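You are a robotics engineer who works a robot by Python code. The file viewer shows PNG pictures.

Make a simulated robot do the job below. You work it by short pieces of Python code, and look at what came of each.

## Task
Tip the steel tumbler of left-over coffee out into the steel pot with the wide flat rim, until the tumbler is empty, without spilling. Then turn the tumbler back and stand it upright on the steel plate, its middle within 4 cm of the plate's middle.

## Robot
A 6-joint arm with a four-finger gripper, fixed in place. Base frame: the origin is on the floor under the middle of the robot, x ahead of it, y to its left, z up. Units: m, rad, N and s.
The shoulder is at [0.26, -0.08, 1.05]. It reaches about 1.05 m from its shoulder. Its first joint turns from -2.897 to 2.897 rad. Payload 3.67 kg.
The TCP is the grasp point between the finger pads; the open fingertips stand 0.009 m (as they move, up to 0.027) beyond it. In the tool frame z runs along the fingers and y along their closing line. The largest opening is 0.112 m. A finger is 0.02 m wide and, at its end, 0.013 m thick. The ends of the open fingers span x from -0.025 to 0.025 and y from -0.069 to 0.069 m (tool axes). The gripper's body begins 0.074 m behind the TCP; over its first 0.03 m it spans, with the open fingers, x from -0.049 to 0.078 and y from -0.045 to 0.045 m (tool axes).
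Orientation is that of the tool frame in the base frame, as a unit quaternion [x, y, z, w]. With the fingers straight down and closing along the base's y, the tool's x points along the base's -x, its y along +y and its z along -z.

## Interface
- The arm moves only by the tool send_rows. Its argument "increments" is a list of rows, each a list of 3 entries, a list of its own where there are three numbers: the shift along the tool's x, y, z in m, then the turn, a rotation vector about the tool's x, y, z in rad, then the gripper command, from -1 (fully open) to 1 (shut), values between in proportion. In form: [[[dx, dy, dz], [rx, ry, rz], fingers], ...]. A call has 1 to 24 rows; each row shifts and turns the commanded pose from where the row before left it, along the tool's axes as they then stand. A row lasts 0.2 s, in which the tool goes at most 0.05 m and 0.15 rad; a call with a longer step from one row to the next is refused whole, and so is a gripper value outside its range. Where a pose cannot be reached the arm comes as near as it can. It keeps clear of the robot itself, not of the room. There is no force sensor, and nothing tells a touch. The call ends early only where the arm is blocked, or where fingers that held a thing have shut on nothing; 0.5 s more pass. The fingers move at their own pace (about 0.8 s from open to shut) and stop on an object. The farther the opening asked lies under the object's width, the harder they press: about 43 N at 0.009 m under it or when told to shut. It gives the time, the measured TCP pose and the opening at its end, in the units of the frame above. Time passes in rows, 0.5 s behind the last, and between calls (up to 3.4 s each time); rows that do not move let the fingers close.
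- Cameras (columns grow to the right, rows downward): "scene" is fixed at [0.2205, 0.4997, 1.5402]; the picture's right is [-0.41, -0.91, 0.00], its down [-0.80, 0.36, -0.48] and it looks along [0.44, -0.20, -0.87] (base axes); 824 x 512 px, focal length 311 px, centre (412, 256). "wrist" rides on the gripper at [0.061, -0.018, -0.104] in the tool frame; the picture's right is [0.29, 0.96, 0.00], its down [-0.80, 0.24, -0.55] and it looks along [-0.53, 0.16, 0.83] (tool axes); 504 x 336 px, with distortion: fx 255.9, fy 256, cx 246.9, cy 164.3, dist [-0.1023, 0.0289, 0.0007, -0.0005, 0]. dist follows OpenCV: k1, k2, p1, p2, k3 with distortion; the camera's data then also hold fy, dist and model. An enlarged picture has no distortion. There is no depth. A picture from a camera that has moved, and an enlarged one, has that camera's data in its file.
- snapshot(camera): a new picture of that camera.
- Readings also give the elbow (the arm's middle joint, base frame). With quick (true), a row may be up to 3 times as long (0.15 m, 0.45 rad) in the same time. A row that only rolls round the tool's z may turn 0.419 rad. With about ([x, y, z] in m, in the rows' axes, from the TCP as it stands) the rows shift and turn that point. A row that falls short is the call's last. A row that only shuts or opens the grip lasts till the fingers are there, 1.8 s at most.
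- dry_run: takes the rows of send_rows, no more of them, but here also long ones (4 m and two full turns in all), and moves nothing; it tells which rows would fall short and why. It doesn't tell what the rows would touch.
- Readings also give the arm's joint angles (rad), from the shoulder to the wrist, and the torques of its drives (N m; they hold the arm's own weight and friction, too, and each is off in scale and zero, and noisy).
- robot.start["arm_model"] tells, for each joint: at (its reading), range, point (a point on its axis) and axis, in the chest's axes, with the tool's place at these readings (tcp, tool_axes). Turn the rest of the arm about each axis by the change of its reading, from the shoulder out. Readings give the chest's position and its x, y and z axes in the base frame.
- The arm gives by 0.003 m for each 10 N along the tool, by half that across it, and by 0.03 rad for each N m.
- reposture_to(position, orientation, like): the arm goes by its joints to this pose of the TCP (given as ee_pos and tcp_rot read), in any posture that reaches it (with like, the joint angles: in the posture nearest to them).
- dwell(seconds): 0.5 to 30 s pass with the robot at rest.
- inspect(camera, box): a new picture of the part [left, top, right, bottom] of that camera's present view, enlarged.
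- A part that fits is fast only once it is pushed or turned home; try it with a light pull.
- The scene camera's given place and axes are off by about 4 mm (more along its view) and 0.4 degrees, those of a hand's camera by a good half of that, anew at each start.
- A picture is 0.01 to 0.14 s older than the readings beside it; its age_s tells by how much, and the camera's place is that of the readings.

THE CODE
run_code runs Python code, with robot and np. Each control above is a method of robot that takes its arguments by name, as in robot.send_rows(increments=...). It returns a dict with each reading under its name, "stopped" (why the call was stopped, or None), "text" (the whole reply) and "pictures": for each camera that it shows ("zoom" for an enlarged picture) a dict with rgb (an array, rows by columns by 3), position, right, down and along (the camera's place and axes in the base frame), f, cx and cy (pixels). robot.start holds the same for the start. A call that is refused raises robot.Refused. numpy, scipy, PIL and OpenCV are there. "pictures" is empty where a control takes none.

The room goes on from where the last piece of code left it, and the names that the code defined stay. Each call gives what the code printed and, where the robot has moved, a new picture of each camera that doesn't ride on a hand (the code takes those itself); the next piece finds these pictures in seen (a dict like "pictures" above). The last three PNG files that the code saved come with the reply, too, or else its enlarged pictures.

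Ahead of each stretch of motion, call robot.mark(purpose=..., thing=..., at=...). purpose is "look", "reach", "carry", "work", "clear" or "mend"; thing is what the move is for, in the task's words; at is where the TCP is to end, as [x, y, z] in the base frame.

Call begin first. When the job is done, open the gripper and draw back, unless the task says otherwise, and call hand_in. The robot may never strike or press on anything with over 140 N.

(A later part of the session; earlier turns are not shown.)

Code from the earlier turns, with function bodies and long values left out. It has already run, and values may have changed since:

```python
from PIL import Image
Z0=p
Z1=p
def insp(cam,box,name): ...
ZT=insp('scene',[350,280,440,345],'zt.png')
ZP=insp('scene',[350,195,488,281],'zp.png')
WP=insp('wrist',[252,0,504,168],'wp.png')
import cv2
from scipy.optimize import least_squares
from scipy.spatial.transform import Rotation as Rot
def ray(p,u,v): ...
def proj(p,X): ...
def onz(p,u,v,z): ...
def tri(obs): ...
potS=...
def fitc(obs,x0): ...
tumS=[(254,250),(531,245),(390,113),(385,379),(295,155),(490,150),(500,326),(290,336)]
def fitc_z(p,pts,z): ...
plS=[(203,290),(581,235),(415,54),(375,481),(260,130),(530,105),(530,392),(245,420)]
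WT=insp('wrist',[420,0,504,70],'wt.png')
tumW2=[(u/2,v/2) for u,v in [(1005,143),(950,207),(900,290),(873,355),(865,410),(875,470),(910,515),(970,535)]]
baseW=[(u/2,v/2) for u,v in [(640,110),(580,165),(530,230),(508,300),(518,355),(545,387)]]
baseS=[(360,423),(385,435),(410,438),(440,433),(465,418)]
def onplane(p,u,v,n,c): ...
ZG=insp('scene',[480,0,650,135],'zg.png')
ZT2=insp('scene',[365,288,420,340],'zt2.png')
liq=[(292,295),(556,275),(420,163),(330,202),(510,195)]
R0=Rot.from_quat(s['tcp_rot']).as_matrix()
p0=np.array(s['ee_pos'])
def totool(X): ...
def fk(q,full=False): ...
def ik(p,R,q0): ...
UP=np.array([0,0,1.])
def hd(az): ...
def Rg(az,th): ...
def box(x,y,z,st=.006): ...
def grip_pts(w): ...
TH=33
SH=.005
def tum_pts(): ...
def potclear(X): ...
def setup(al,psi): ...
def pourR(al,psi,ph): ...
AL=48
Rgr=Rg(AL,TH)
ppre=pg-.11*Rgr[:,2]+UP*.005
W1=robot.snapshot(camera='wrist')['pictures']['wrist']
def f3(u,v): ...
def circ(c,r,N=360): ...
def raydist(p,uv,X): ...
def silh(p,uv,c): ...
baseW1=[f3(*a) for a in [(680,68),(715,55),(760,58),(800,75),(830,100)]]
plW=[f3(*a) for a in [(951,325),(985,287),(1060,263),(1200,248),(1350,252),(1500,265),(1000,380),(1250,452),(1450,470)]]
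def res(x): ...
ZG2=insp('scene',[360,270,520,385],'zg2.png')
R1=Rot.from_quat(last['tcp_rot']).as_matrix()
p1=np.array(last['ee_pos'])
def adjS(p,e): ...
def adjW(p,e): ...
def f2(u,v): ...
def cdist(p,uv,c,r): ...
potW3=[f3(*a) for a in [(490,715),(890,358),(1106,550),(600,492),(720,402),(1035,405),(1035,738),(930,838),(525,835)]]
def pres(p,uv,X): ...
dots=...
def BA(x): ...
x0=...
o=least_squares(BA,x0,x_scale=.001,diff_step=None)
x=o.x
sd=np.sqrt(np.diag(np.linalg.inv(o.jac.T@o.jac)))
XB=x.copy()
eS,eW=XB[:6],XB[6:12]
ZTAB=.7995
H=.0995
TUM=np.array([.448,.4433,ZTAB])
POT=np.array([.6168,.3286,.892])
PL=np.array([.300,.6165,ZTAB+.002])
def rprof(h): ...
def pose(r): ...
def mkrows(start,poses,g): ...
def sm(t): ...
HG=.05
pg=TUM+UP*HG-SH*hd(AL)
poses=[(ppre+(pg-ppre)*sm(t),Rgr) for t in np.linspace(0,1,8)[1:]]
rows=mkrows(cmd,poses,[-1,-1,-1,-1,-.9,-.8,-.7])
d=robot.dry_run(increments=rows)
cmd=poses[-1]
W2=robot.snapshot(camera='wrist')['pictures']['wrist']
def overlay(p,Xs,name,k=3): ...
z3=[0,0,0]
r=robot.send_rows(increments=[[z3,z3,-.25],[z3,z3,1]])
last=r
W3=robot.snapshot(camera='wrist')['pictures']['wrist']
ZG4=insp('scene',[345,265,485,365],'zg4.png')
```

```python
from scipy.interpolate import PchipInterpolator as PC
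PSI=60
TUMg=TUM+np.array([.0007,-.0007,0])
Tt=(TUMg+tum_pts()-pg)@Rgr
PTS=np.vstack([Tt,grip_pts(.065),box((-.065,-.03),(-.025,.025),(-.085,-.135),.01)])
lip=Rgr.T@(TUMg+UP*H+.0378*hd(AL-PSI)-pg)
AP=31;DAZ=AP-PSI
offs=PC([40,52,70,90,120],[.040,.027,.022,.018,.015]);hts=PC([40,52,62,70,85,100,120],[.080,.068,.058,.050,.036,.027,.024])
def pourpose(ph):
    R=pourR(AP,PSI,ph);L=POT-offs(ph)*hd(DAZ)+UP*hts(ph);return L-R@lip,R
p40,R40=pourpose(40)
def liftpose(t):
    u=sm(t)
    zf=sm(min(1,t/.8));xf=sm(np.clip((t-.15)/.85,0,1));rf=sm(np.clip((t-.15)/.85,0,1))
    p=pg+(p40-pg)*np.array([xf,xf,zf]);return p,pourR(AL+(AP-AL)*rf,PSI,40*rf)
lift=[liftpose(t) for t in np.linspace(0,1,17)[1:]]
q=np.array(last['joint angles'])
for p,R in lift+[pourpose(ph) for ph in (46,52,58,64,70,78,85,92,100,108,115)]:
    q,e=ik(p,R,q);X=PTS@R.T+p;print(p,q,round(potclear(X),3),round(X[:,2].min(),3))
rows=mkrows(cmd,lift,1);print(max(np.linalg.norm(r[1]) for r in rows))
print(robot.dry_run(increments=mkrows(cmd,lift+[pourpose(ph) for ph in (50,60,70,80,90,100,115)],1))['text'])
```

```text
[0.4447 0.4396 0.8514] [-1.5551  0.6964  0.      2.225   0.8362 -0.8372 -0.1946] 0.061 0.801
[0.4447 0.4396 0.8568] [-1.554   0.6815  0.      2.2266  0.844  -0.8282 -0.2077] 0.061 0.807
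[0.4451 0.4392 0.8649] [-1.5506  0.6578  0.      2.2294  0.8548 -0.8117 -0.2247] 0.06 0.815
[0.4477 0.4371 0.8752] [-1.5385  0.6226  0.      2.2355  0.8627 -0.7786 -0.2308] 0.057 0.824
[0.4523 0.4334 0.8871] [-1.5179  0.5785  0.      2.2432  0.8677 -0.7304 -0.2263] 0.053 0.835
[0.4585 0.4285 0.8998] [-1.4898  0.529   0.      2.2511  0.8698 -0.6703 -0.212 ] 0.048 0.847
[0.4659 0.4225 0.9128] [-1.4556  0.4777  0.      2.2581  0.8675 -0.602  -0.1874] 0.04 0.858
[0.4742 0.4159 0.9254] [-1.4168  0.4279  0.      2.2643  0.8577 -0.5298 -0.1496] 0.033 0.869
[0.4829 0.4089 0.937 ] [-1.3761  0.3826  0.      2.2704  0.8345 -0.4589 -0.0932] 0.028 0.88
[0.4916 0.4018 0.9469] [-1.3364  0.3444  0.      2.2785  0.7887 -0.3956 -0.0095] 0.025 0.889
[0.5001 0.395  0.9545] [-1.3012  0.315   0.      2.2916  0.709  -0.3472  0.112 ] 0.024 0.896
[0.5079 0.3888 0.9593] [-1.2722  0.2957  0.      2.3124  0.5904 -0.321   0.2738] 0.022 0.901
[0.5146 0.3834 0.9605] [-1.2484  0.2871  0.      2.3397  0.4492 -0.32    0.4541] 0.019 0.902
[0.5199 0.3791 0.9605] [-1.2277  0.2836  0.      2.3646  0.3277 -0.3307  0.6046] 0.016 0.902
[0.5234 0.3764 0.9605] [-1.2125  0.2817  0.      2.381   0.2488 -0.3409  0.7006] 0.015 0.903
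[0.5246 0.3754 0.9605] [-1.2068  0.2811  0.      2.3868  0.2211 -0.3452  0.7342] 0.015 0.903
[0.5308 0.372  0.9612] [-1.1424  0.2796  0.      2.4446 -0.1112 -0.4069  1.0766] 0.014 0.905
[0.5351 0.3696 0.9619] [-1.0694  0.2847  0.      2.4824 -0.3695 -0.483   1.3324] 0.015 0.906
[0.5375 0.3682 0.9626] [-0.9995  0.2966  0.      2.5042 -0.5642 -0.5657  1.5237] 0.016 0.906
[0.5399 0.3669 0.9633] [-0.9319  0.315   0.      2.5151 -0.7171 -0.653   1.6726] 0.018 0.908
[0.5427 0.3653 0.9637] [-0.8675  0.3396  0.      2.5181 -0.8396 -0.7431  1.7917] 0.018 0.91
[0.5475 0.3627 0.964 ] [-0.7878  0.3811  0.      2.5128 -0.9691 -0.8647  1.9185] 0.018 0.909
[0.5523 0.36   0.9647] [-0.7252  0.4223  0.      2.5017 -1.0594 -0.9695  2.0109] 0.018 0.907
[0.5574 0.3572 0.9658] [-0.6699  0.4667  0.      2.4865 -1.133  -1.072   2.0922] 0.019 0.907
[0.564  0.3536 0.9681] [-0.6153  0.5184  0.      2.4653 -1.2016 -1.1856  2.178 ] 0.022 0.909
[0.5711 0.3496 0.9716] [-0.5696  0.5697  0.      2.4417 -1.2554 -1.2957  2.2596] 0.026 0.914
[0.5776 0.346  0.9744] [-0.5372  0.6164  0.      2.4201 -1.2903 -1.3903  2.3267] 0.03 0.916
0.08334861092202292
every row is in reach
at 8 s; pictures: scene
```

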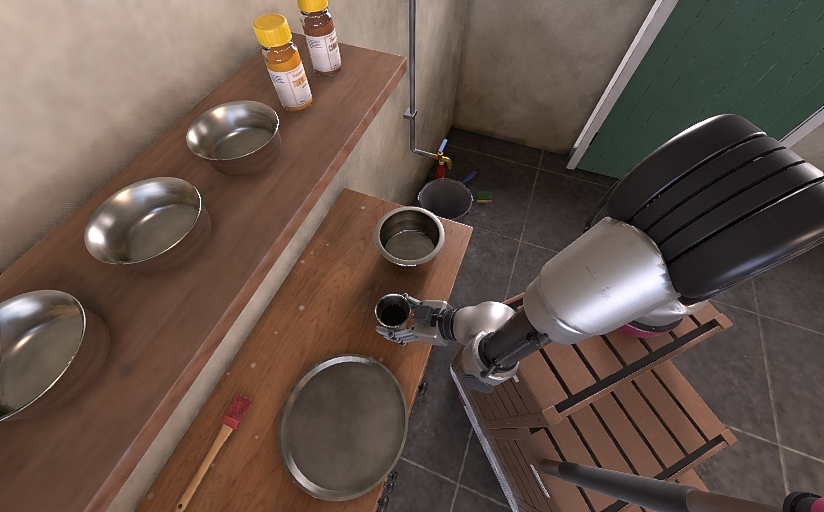

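```python
lift=[liftpose(t) for t in np.linspace(0,1,19)[1:]]
rows=mkrows(cmd,lift,1)
robot.mark(purpose='carry',thing='steel tumbler',at=p40.tolist())
r=robot.send_rows(increments=rows);print(r['text']);last=r;cmd=lift[-1]
def report():
    p,R=pose(last);print('err',p-cmd[0],Rot.from_matrix(R@cmd[1].T).as_rotvec())
    f=lambda X:((X-pg)@Rgr)@R.T+p
    return [f(circ(TUMg,.027,40)),f(circ(TUMg+UP*H,.0378,40))]
Cs=report()
W4=robot.snapshot(camera='wrist')['pictures']['wrist']
overlay(W4,Cs+[circ(POT,.088,100)],'w4.png',2)
ZG5=insp('scene',[345,195,485,315],'zg5.png')
overlay(ZG5,Cs+[circ(POT,.088,60)],'zg5.png',1)
```

```text
clock: 11.7
ee_pos: [0.5239, 0.3752, 0.9616]
tcp_rot: [-0.105, 0.913, 0.331, 0.216]
width: 0.0649
joint angles: [-1.208, 0.274, 0.0, 2.391, 0.229, -0.34, 0.73]
joint torques: [-0.04, -21.08, -0.15, -9.64, -0.53, -1.8, -0.24]
elbow: [0.3157, 0.0625, 1.4464]
joints allow a turn about the tool's z of: [2.269, -3.665]
chest position: [0.2619, 0.0013, 1.0496]
chest axes: [[1.0, 0.0, -0.0013], [0.0, 1.0, -0.0006], [0.0013, 0.0006, 1.0]]
err [-0.0007 -0.0002  0.0011] [ 0.0006  0.0044 -0.0012]
zg5.png (512, 824, 3) 1326.3 399.2 260.3 [0.2205 0.4997 1.5402] [ 0.443  -0.197  -0.8746]
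at 12 s; pictures: scene, w4.png, zg5.png
```

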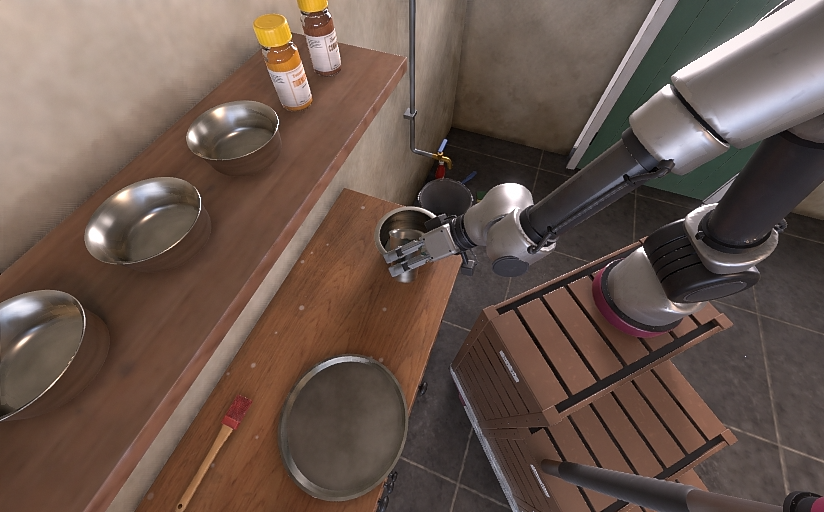

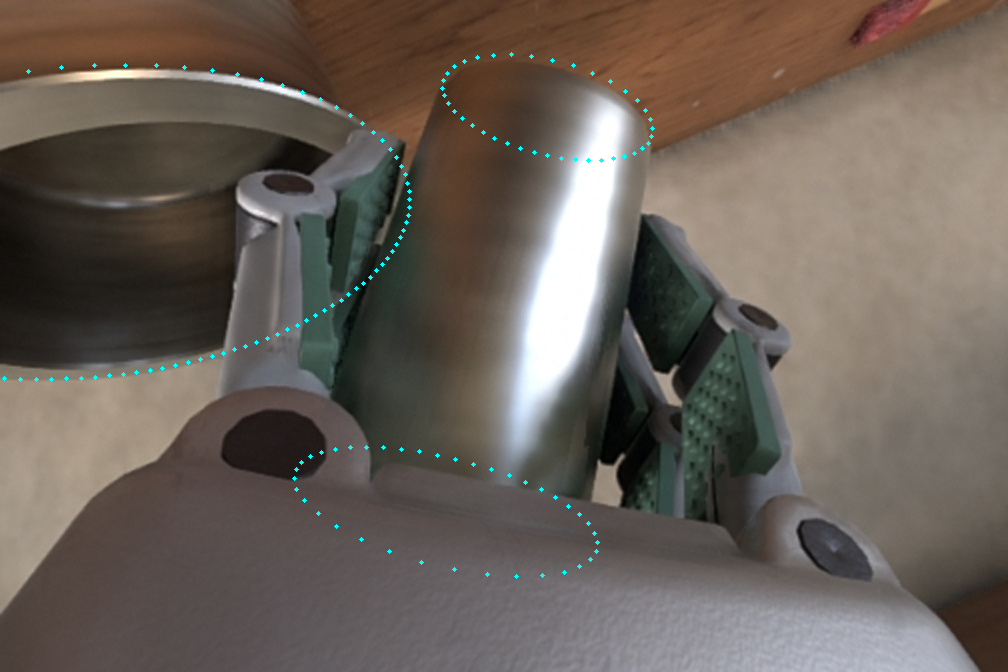

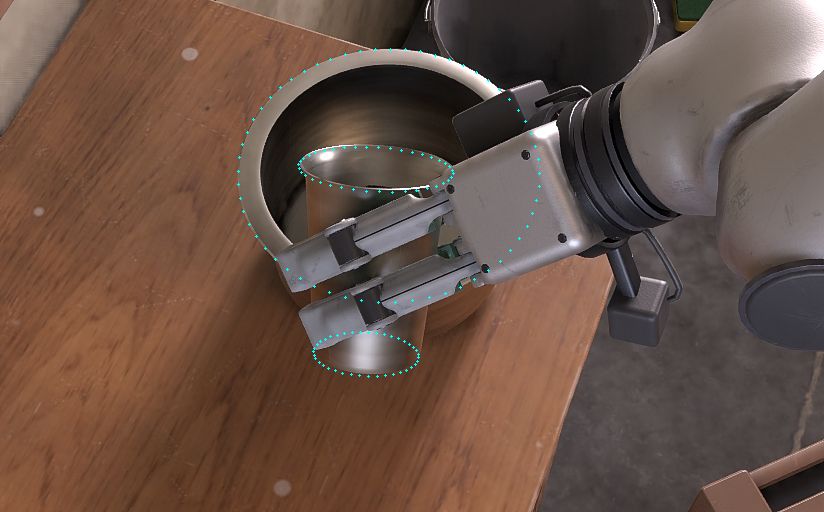

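```python
phs=[43,47,50.5,53.3,55.8,58.2,60.5,62.8,65.1,67.4,69.8,72.3,75,78,81.2,84.7,88.6,93,97.7,102.5,107,111,113.8,115]
pour=[pourpose(ph) for ph in phs]
rows=mkrows(cmd,pour,1)
robot.mark(purpose='work',thing='steel tumbler of left-over coffee',at=pour[-1][0].tolist())
r=robot.send_rows(increments=rows);print(r['text']);last=r;cmd=pour[-1]
Cs=report()
W5=robot.snapshot(camera='wrist')['pictures']['wrist']
overlay(W5,Cs,'w5.png',2)
ZG6=insp('scene',[345,185,485,295],'zg6.png')
```

```text
clock: 17.6
ee_pos: [0.5783, 0.3453, 0.9738]
tcp_rot: [0.159, 0.741, 0.589, -0.282]
width: 0.0649
joint angles: [-0.534, 0.611, 0.0, 2.428, -1.288, -1.393, 2.327]
joint torques: [-0.7, -25.09, -0.08, -5.0, 0.28, -2.18, -0.12]
elbow: [0.5, 0.0627, 1.3739]
joints allow a turn about the tool's z of: [0.524, -5.236]
chest position: [0.2607, 0.0001, 1.0477]
chest axes: [[1.0, 0.0, -0.0015], [0.0, 1.0, -0.0004], [0.0015, 0.0004, 1.0]]
err [ 0.0007 -0.0007 -0.0006] [ 0.0011  0.0045 -0.005 ]
zg6.png (512, 824, 3) 1446.9 398.0 330.5 [0.2205 0.4997 1.5402] [ 0.443  -0.197  -0.8746]
at 18 s; pictures: scene, w5.png, zg6.png
```

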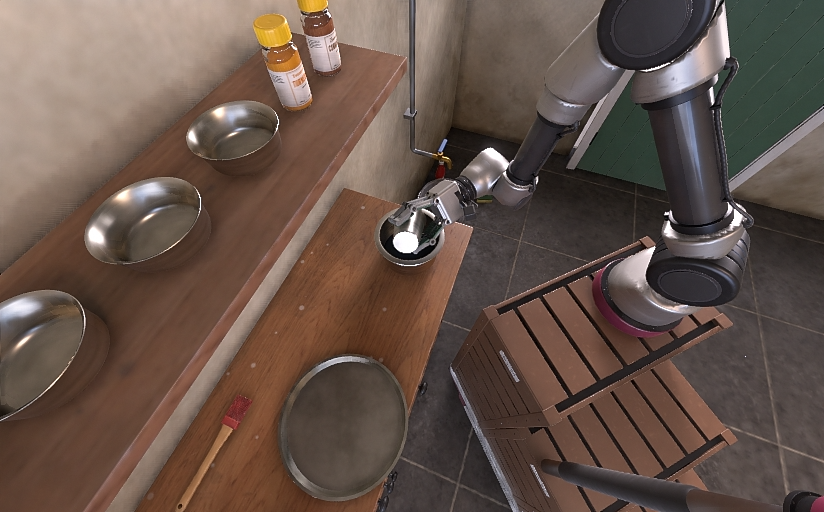

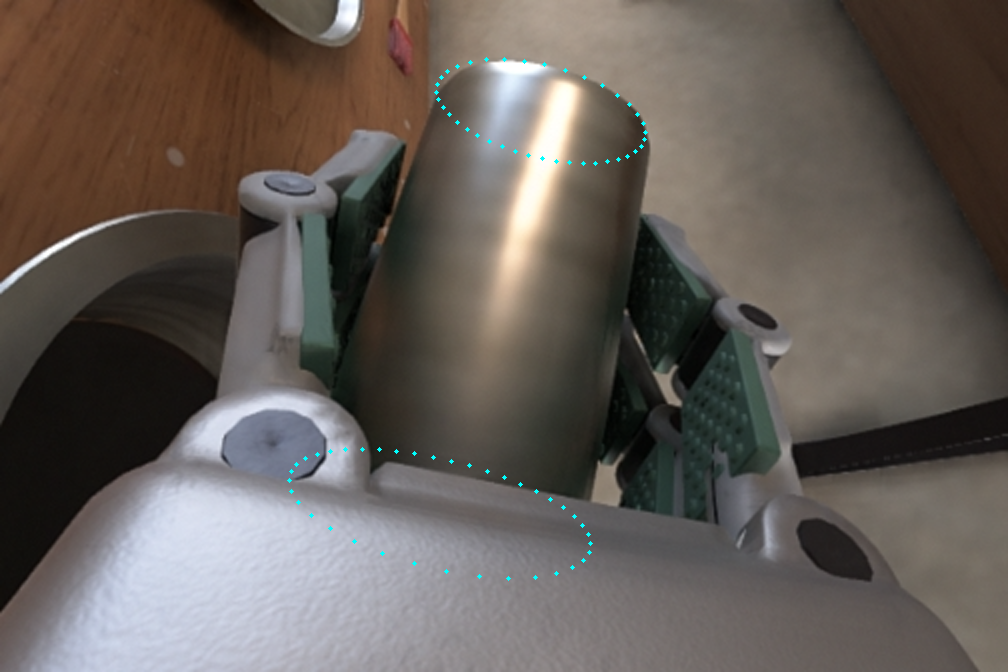

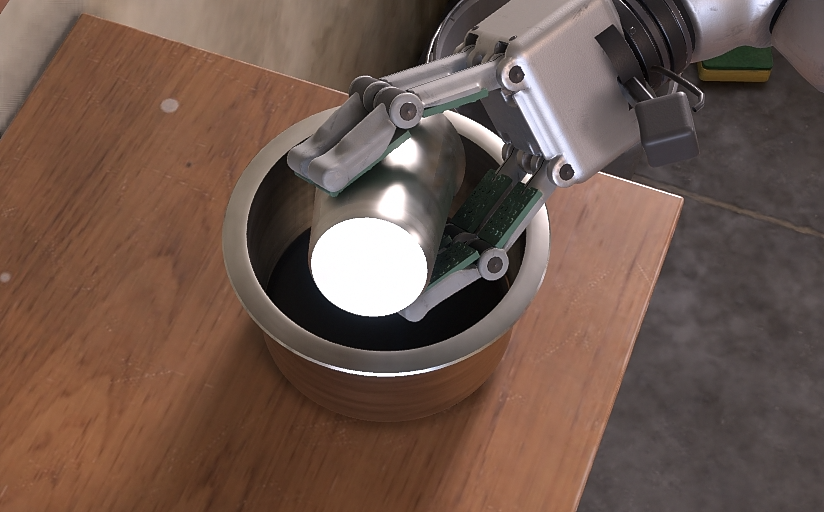

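```python
APL=68
Rpl=Rg(APL,TH);base_t=Rgr.T@(TUMg-pg);ppl=PL-Rpl@base_t;print(ppl)
N=24
phf=PC([0,1,2,3,10,14,17,20,24],[115,112.5,107,99.5,45,17,4.5,0,0])
def retpose(i):
    ph=float(phf(i));u=sm(np.clip((i-8)/(N-8),0,1));a=AP+(APL-AP)*sm(np.clip((i-9)/(N-10),0,1))
    pb=pourpose(max(ph,40))[0];goal=ppl+UP*.025;uz=sm(np.clip((i-14)/(N-14),0,1))
    return pb+(goal-pb)*np.array([u,u,uz]),pourR(a,PSI,ph)
ret=[retpose(i) for i in range(1,N+1)]
q=np.array(last['joint angles']);ok=True
for p,R in ret:
    qn,e=ik(p,R,q);X=PTS@R.T+p
    rr=np.hypot(*(X[:,:2]-PL[:2]).T);pc=np.hypot(np.maximum(np.maximum(.12-rr,rr-.134),0),np.maximum(X[:,2]-.821,0)).min()
    print(p,qn,round(abs(qn-q).max(),2),round(potclear(X),3),round(pc,3));q=qn;ok&=potclear(X)>.012 and pc>.015
rows=mkrows(cmd,ret,1);print(max(np.linalg.norm(r[1]) for r in rows),max(np.linalg.norm(r[0]) for r in rows))
d=robot.dry_run(increments=rows)['text'];print(d)
if ok and 'every row' in d:
    robot.dwell(seconds=1.5)
    robot.mark(purpose='carry',thing='steel tumbler',at=ppl.tolist())
    r=robot.send_rows(increments=rows);print(r['text']);last=r;cmd=ret[-1]
    Cs=report()
    W6=robot.snapshot(camera='wrist')['pictures']['wrist']
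    overlay(W6,Cs+[circ([.3,.6165,.8206],.1324,150)],'w6.png',2)
    ZG7=insp('scene',[260,345,440,505],'zg7.png')
    ZG8=insp('scene',[330,190,490,350],'zg8.png')
```

```text
[0.2972 0.6123 0.8515]
[0.5752 0.3473 0.9735] [-0.548   0.5996  0.      2.4279 -1.279  -1.3567  2.303 ] 0.04 0.028 0.241
[0.5701 0.3501 0.9712] [-0.5748  0.5632  0.      2.4447 -1.2495 -1.282   2.2497] 0.07 0.025 0.233
[0.5635 0.3538 0.9679] [-0.6185  0.5153  0.      2.4667 -1.1977 -1.1786  2.1726] 0.1 0.022 0.222
[0.5573 0.3573 0.9657] [-0.6715  0.4653  0.      2.487  -1.1311 -1.069   2.0899] 0.11 0.019 0.214
[0.5515 0.3605 0.9645] [-0.7343  0.416   0.      2.5037 -1.0467 -0.9537  1.9974] 0.12 0.018 0.208
[0.5462 0.3634 0.964 ] [-0.807   0.3699  0.      2.5149 -0.9396 -0.8341  1.8894] 0.12 0.018 0.203
[0.5417 0.3659 0.9636] [-0.8881  0.3311  0.      2.5179 -0.8025 -0.7137  1.7556] 0.14 0.018 0.2
[0.5384 0.3677 0.9629] [-0.9745  0.3026  0.      2.5093 -0.6241 -0.5971  1.5821] 0.18 0.017 0.198
[0.5326 0.3722 0.962 ] [-1.0752  0.2865  0.      2.4808 -0.3708 -0.4853  1.3435] 0.25 0.016 0.192
[0.5198 0.3828 0.9611] [-1.1875  0.2855  0.      2.4187 -0.0159 -0.3834  1.0008] 0.35 0.019 0.178
[0.5036 0.3972 0.9605] [-1.2731  0.2976  0.      2.3237  0.4249 -0.311   0.5253] 0.48 0.028 0.16
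[0.4891 0.4124 0.9605] [-1.3186  0.3167  0.      2.2377  0.8197 -0.3038  0.0447] 0.48 0.041 0.144
[0.4719 0.4303 0.9605] [-1.3695  0.3426  0.      2.1825  1.0443 -0.3534 -0.2652] 0.31 0.059 0.127
[0.4527 0.4503 0.9605] [-1.4274  0.3727  0.      2.1411  1.1408 -0.4121 -0.4349] 0.17 0.082 0.111
[0.4321 0.4717 0.9582] [-1.4862  0.4103  0.      2.1037  1.1696 -0.4666 -0.5294] 0.09 0.107 0.095
[0.4109 0.4938 0.9518] [-1.5422  0.4575  0.      2.0677  1.1569 -0.5157 -0.5766] 0.06 0.131 0.082
[0.3897 0.5159 0.9424] [-1.5892  0.508   0.      2.0318  1.1203 -0.5468 -0.59  ] 0.05 0.155 0.07
[0.3692 0.5373 0.9309] [-1.6277  0.5594  0.      1.9949  1.0736 -0.5652 -0.5864] 0.05 0.18 0.059
[0.35   0.5573 0.9185] [-1.6596  0.6103  0.      1.9572  1.0265 -0.5781 -0.5775] 0.05 0.203 0.05
[0.3328 0.5753 0.9061] [-1.6828  0.6559  0.      1.92    0.9816 -0.5776 -0.5602] 0.05 0.225 0.054
[0.3182 0.5904 0.8946] [-1.6991  0.6948  0.      1.8849  0.9451 -0.5691 -0.5411] 0.04 0.245 0.059
[0.307  0.6021 0.8852] [-1.7115  0.7265  0.      1.8537  0.9258 -0.5635 -0.5321] 0.03 0.258 0.047
[0.2998 0.6096 0.8789] [-1.7201  0.7484  0.      1.8287  0.9284 -0.5613 -0.5361] 0.02 0.266 0.04
[0.2972 0.6123 0.8765] [-1.7234  0.7567  0.      1.818   0.9361 -0.5613 -0.5419] 0.01 0.27 0.037
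0.1385801639341349 0.0320361930383392
every row is in reach
clock: 24.5
ee_pos: [0.2973, 0.6133, 0.8749]
tcp_rot: [-0.492, 0.73, 0.265, 0.394]
width: 0.0649
joint angles: [-1.724, 0.752, 0.0, 1.822, 0.944, -0.56, -0.548]
joint torques: [0.04, -32.98, -0.08, -8.76, -1.01, -1.53, -0.04]
elbow: [0.2093, 0.2361, 1.3321]
joints allow a turn about the tool's z of: [3.491, -2.443]
chest position: [0.2603, 0.0013, 1.0485]
chest axes: [[1.0, 0.0, -0.0009], [0.0, 1.0, -0.0014], [0.0009, 0.0014, 1.0]]
err [ 0.0001  0.001  -0.0016] [-0.0054  0.0013 -0.0012]
zg7.png (512, 824, 3) 994.8 610.4 -284.8 [0.2205 0.4997 1.5402] [ 0.443  -0.197  -0.8746]
zg8.png (512, 824, 3) 994.8 418.4 211.2 [0.2205 0.4997 1.5402] [ 0.443  -0.197  -0.8746]
at 25 s; pictures: scene, w6.png, zg7.png, zg8.png
```

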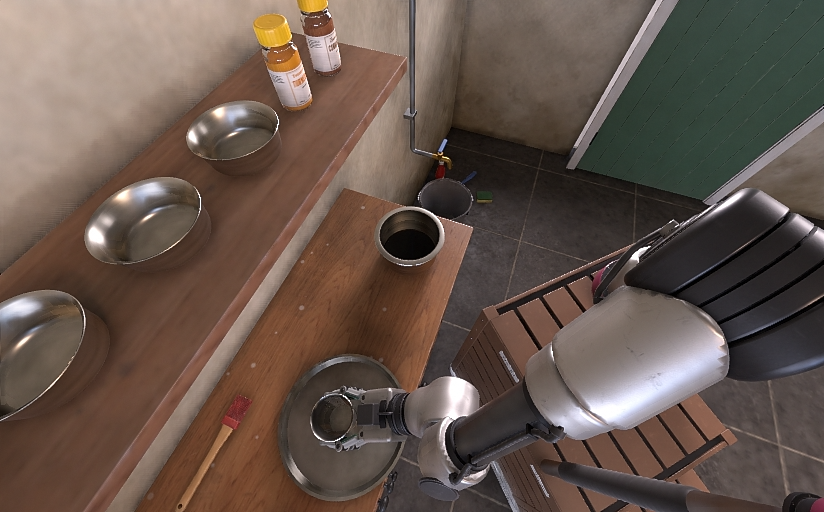

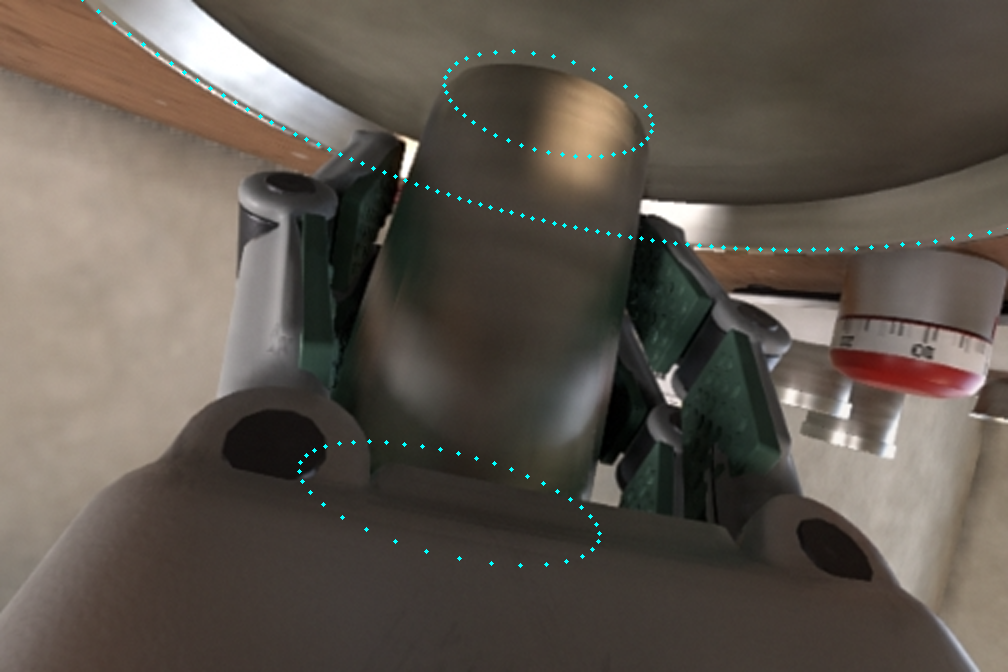

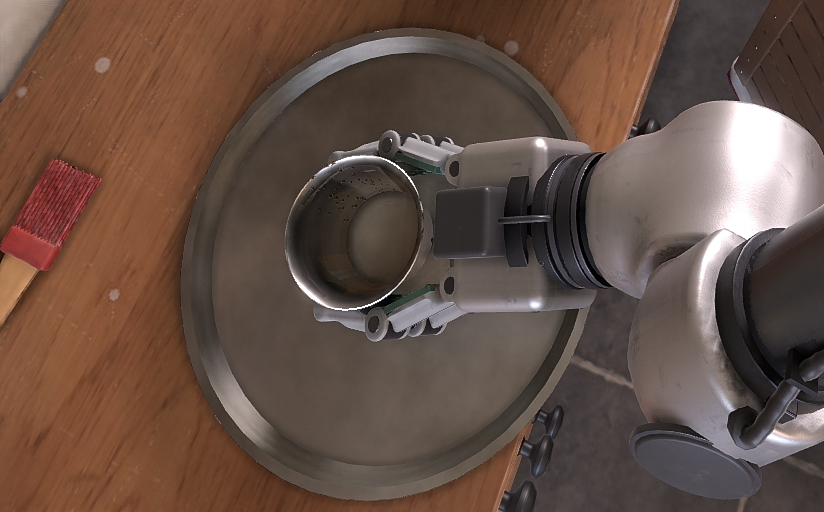

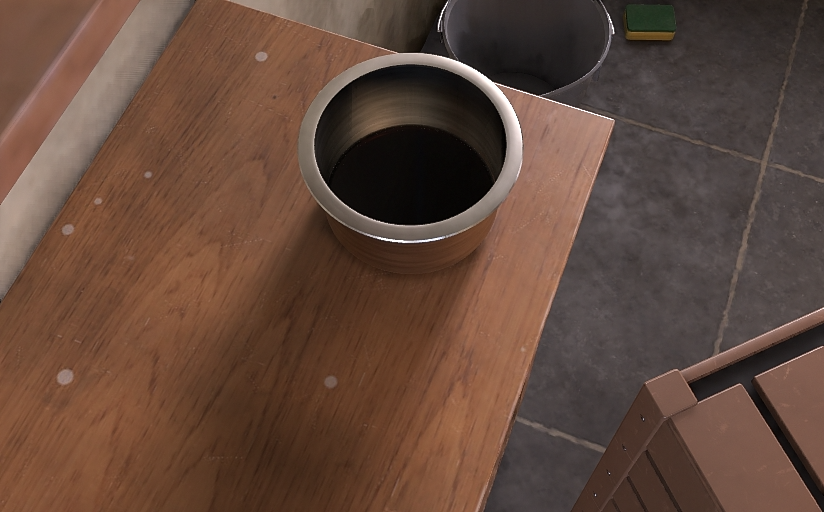

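```python
goal=ppl-UP*.001
poses=[(cmd[0]+(goal-cmd[0])*f,Rpl) for f in (.2,.5,.77,.93,1)]
robot.mark(purpose='carry',thing='steel tumbler',at=goal.tolist())
r=robot.send_rows(increments=mkrows(cmd,poses,1));print(r['text']);last=r;cmd=poses[-1]
Cs=report()
W7=robot.snapshot(camera='wrist')['pictures']['wrist']
overlay(W7,[],'w7.png',2)
ZG9=insp('scene',[295,380,385,455],'zg9.png')
```

```text
clock: 25.7
ee_pos: [0.297, 0.6129, 0.8531]
tcp_rot: [-0.492, 0.728, 0.266, 0.397]
width: 0.0649
joint angles: [-1.731, 0.801, 0.0, 1.819, 0.894, -0.595, -0.485]
joint torques: [-2.22, -27.71, -0.16, -5.79, -0.26, -0.01, 0.05]
elbow: [0.2082, 0.2473, 1.3136]
joints allow a turn about the tool's z of: [3.491, -2.443]
chest position: [0.2603, 0.001, 1.0485]
chest axes: [[1.0, 0.0, -0.0009], [0.0, 1.0, -0.0012], [0.0009, 0.0012, 1.0]]
err [-0.0002  0.0006  0.0026] [ 0.     -0.0036 -0.    ]
zg9.png (512, 824, 3) 2122.1 903.5 -846.5 [0.2205 0.4997 1.5402] [ 0.443  -0.197  -0.8746]
at 26 s; pictures: scene, w7.png, zg9.png
```

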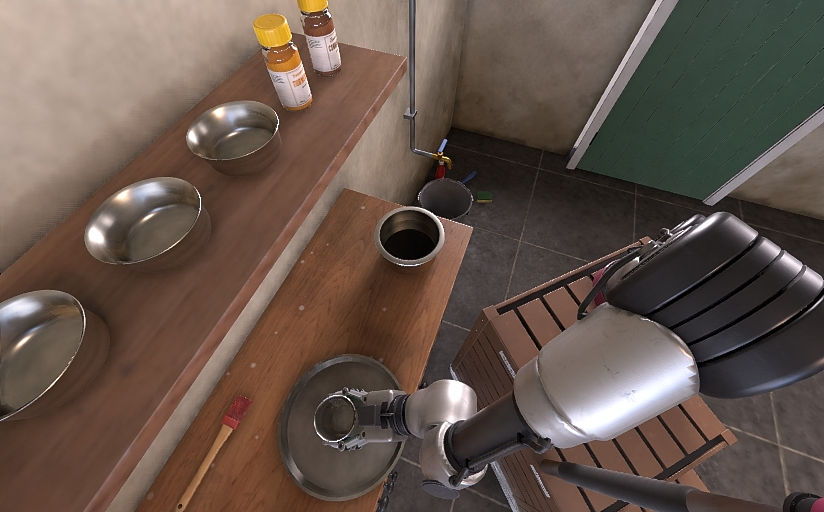

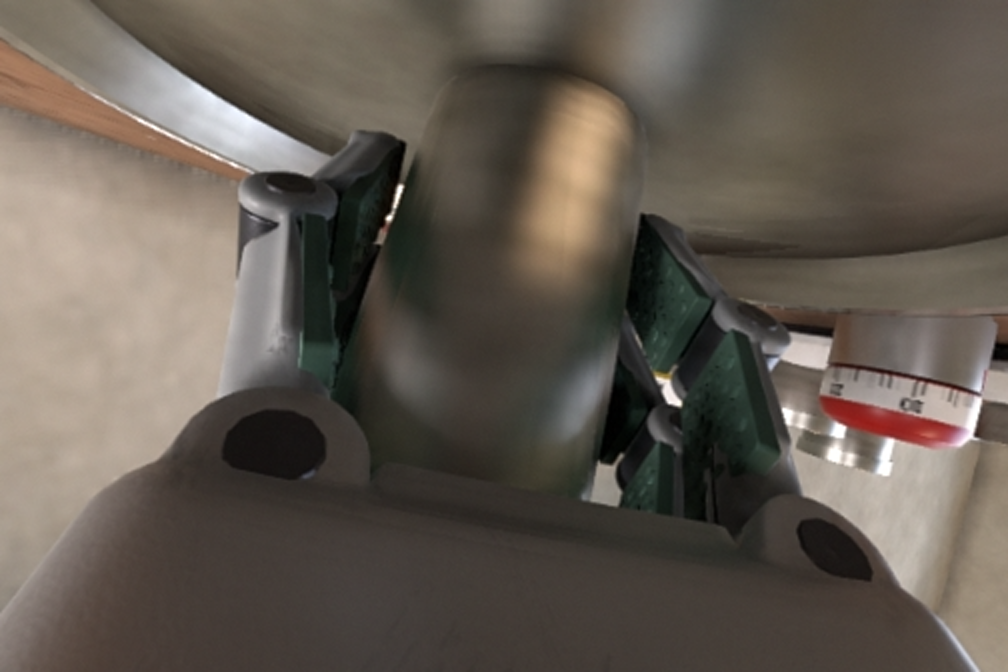

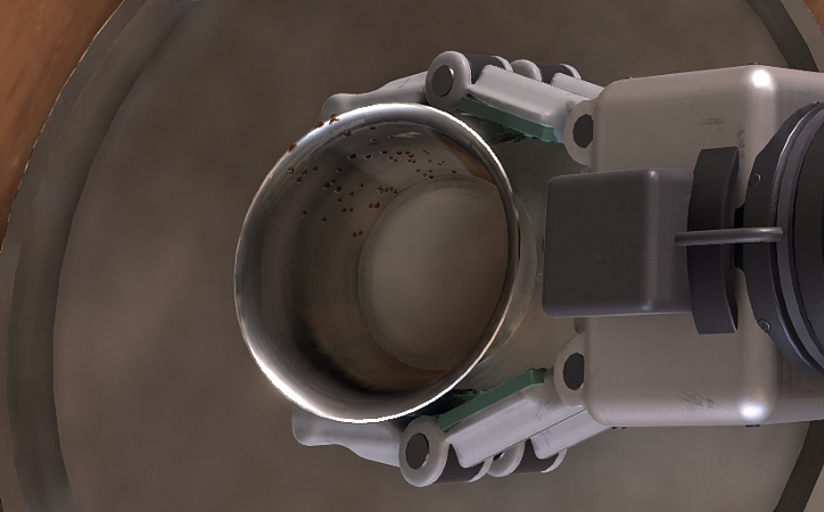

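```python
goal=cmd[0]-.12*Rpl[:,2]+UP*.015
robot.mark(purpose='clear',thing='steel tumbler',at=goal.tolist())
poses=[(cmd[0]+(goal-cmd[0])*sm(t),Rpl) for t in np.linspace(0,1,8)[1:]]
rows=[[z3,z3,-1]]+mkrows(cmd,poses,-1)
r=robot.send_rows(increments=rows);print(r['text']);last=r;cmd=poses[-1]
W8=robot.snapshot(camera='wrist')['pictures']['wrist']
overlay(W8,[circ(PL+UP*.002,.027,40),circ(PL+UP*(H+.002),.0378,40)],'w8.png',2)
ZA=insp('scene',[260,345,440,505],'za.png')
overlay(ZA,[circ(PL+UP*(H+.002),.0378,40),circ([.3,.6165,.8206],.1324,80)],'za.png',1)
```

```text
clock: 28.7
ee_pos: [0.2595, 0.519, 0.9308]
tcp_rot: [-0.492, 0.728, 0.268, 0.395]
width: 0.1112
joint angles: [-1.836, 0.527, 0.0, 2.089, 1.028, -0.634, -0.538]
joint torques: [0.38, -25.57, -0.32, -8.46, -0.78, -1.37, -0.09]
elbow: [0.1958, 0.1585, 1.3959]
joints allow a turn about the tool's z of: [3.491, -2.443]
chest position: [0.2603, 0.0008, 1.0485]
chest axes: [[1.0, 0.0, -0.0009], [0.0, 1.0, -0.0009], [0.0009, 0.0009, 1.0]]
za.png (512, 824, 3) 994.8 610.4 -284.8 [0.2205 0.4997 1.5402] [ 0.443  -0.197  -0.8746]
at 29 s; pictures: scene, w8.png, za.png
```

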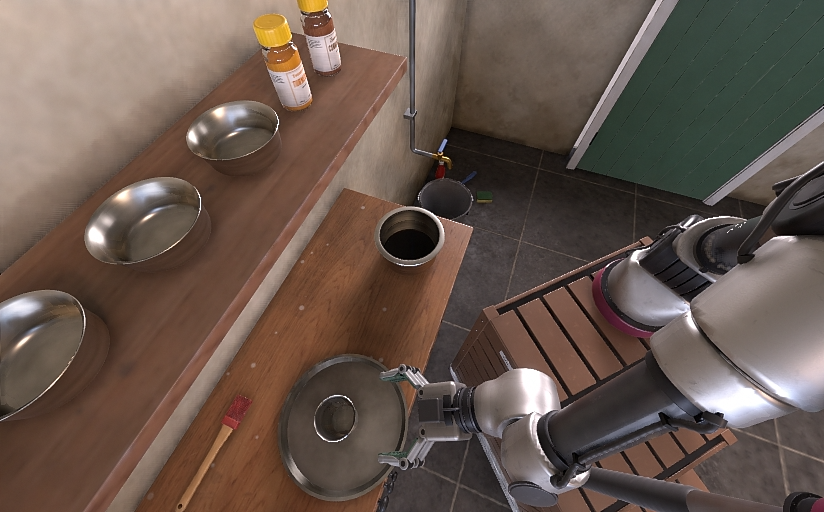

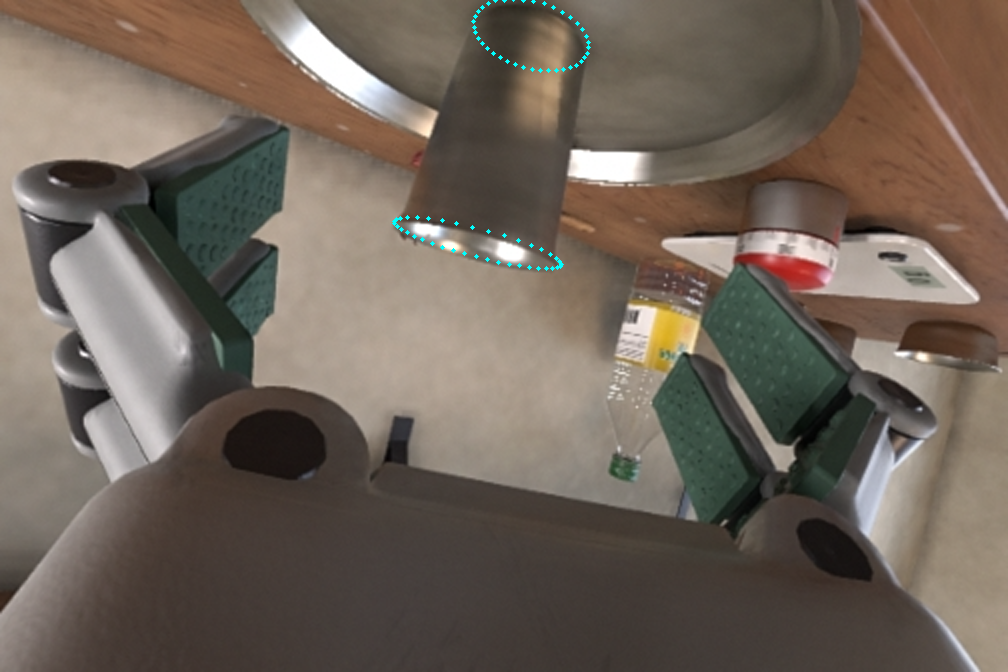

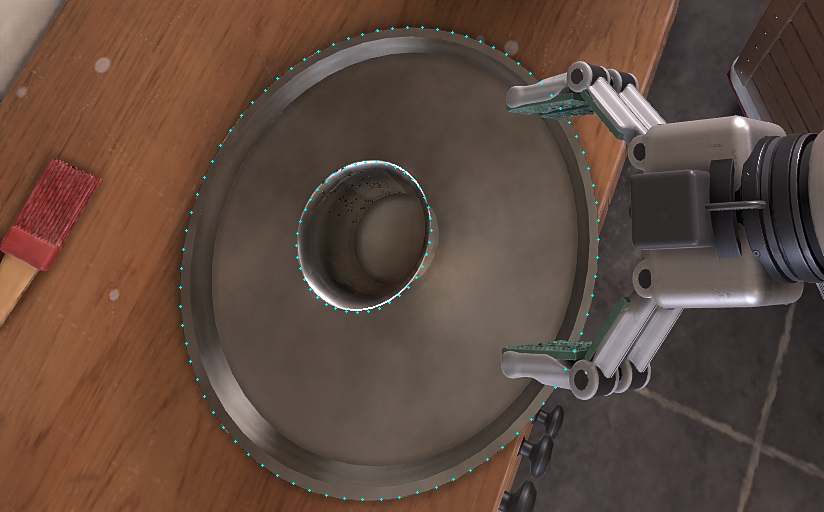

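Request:
hand_in()

```text
Handed in.
```

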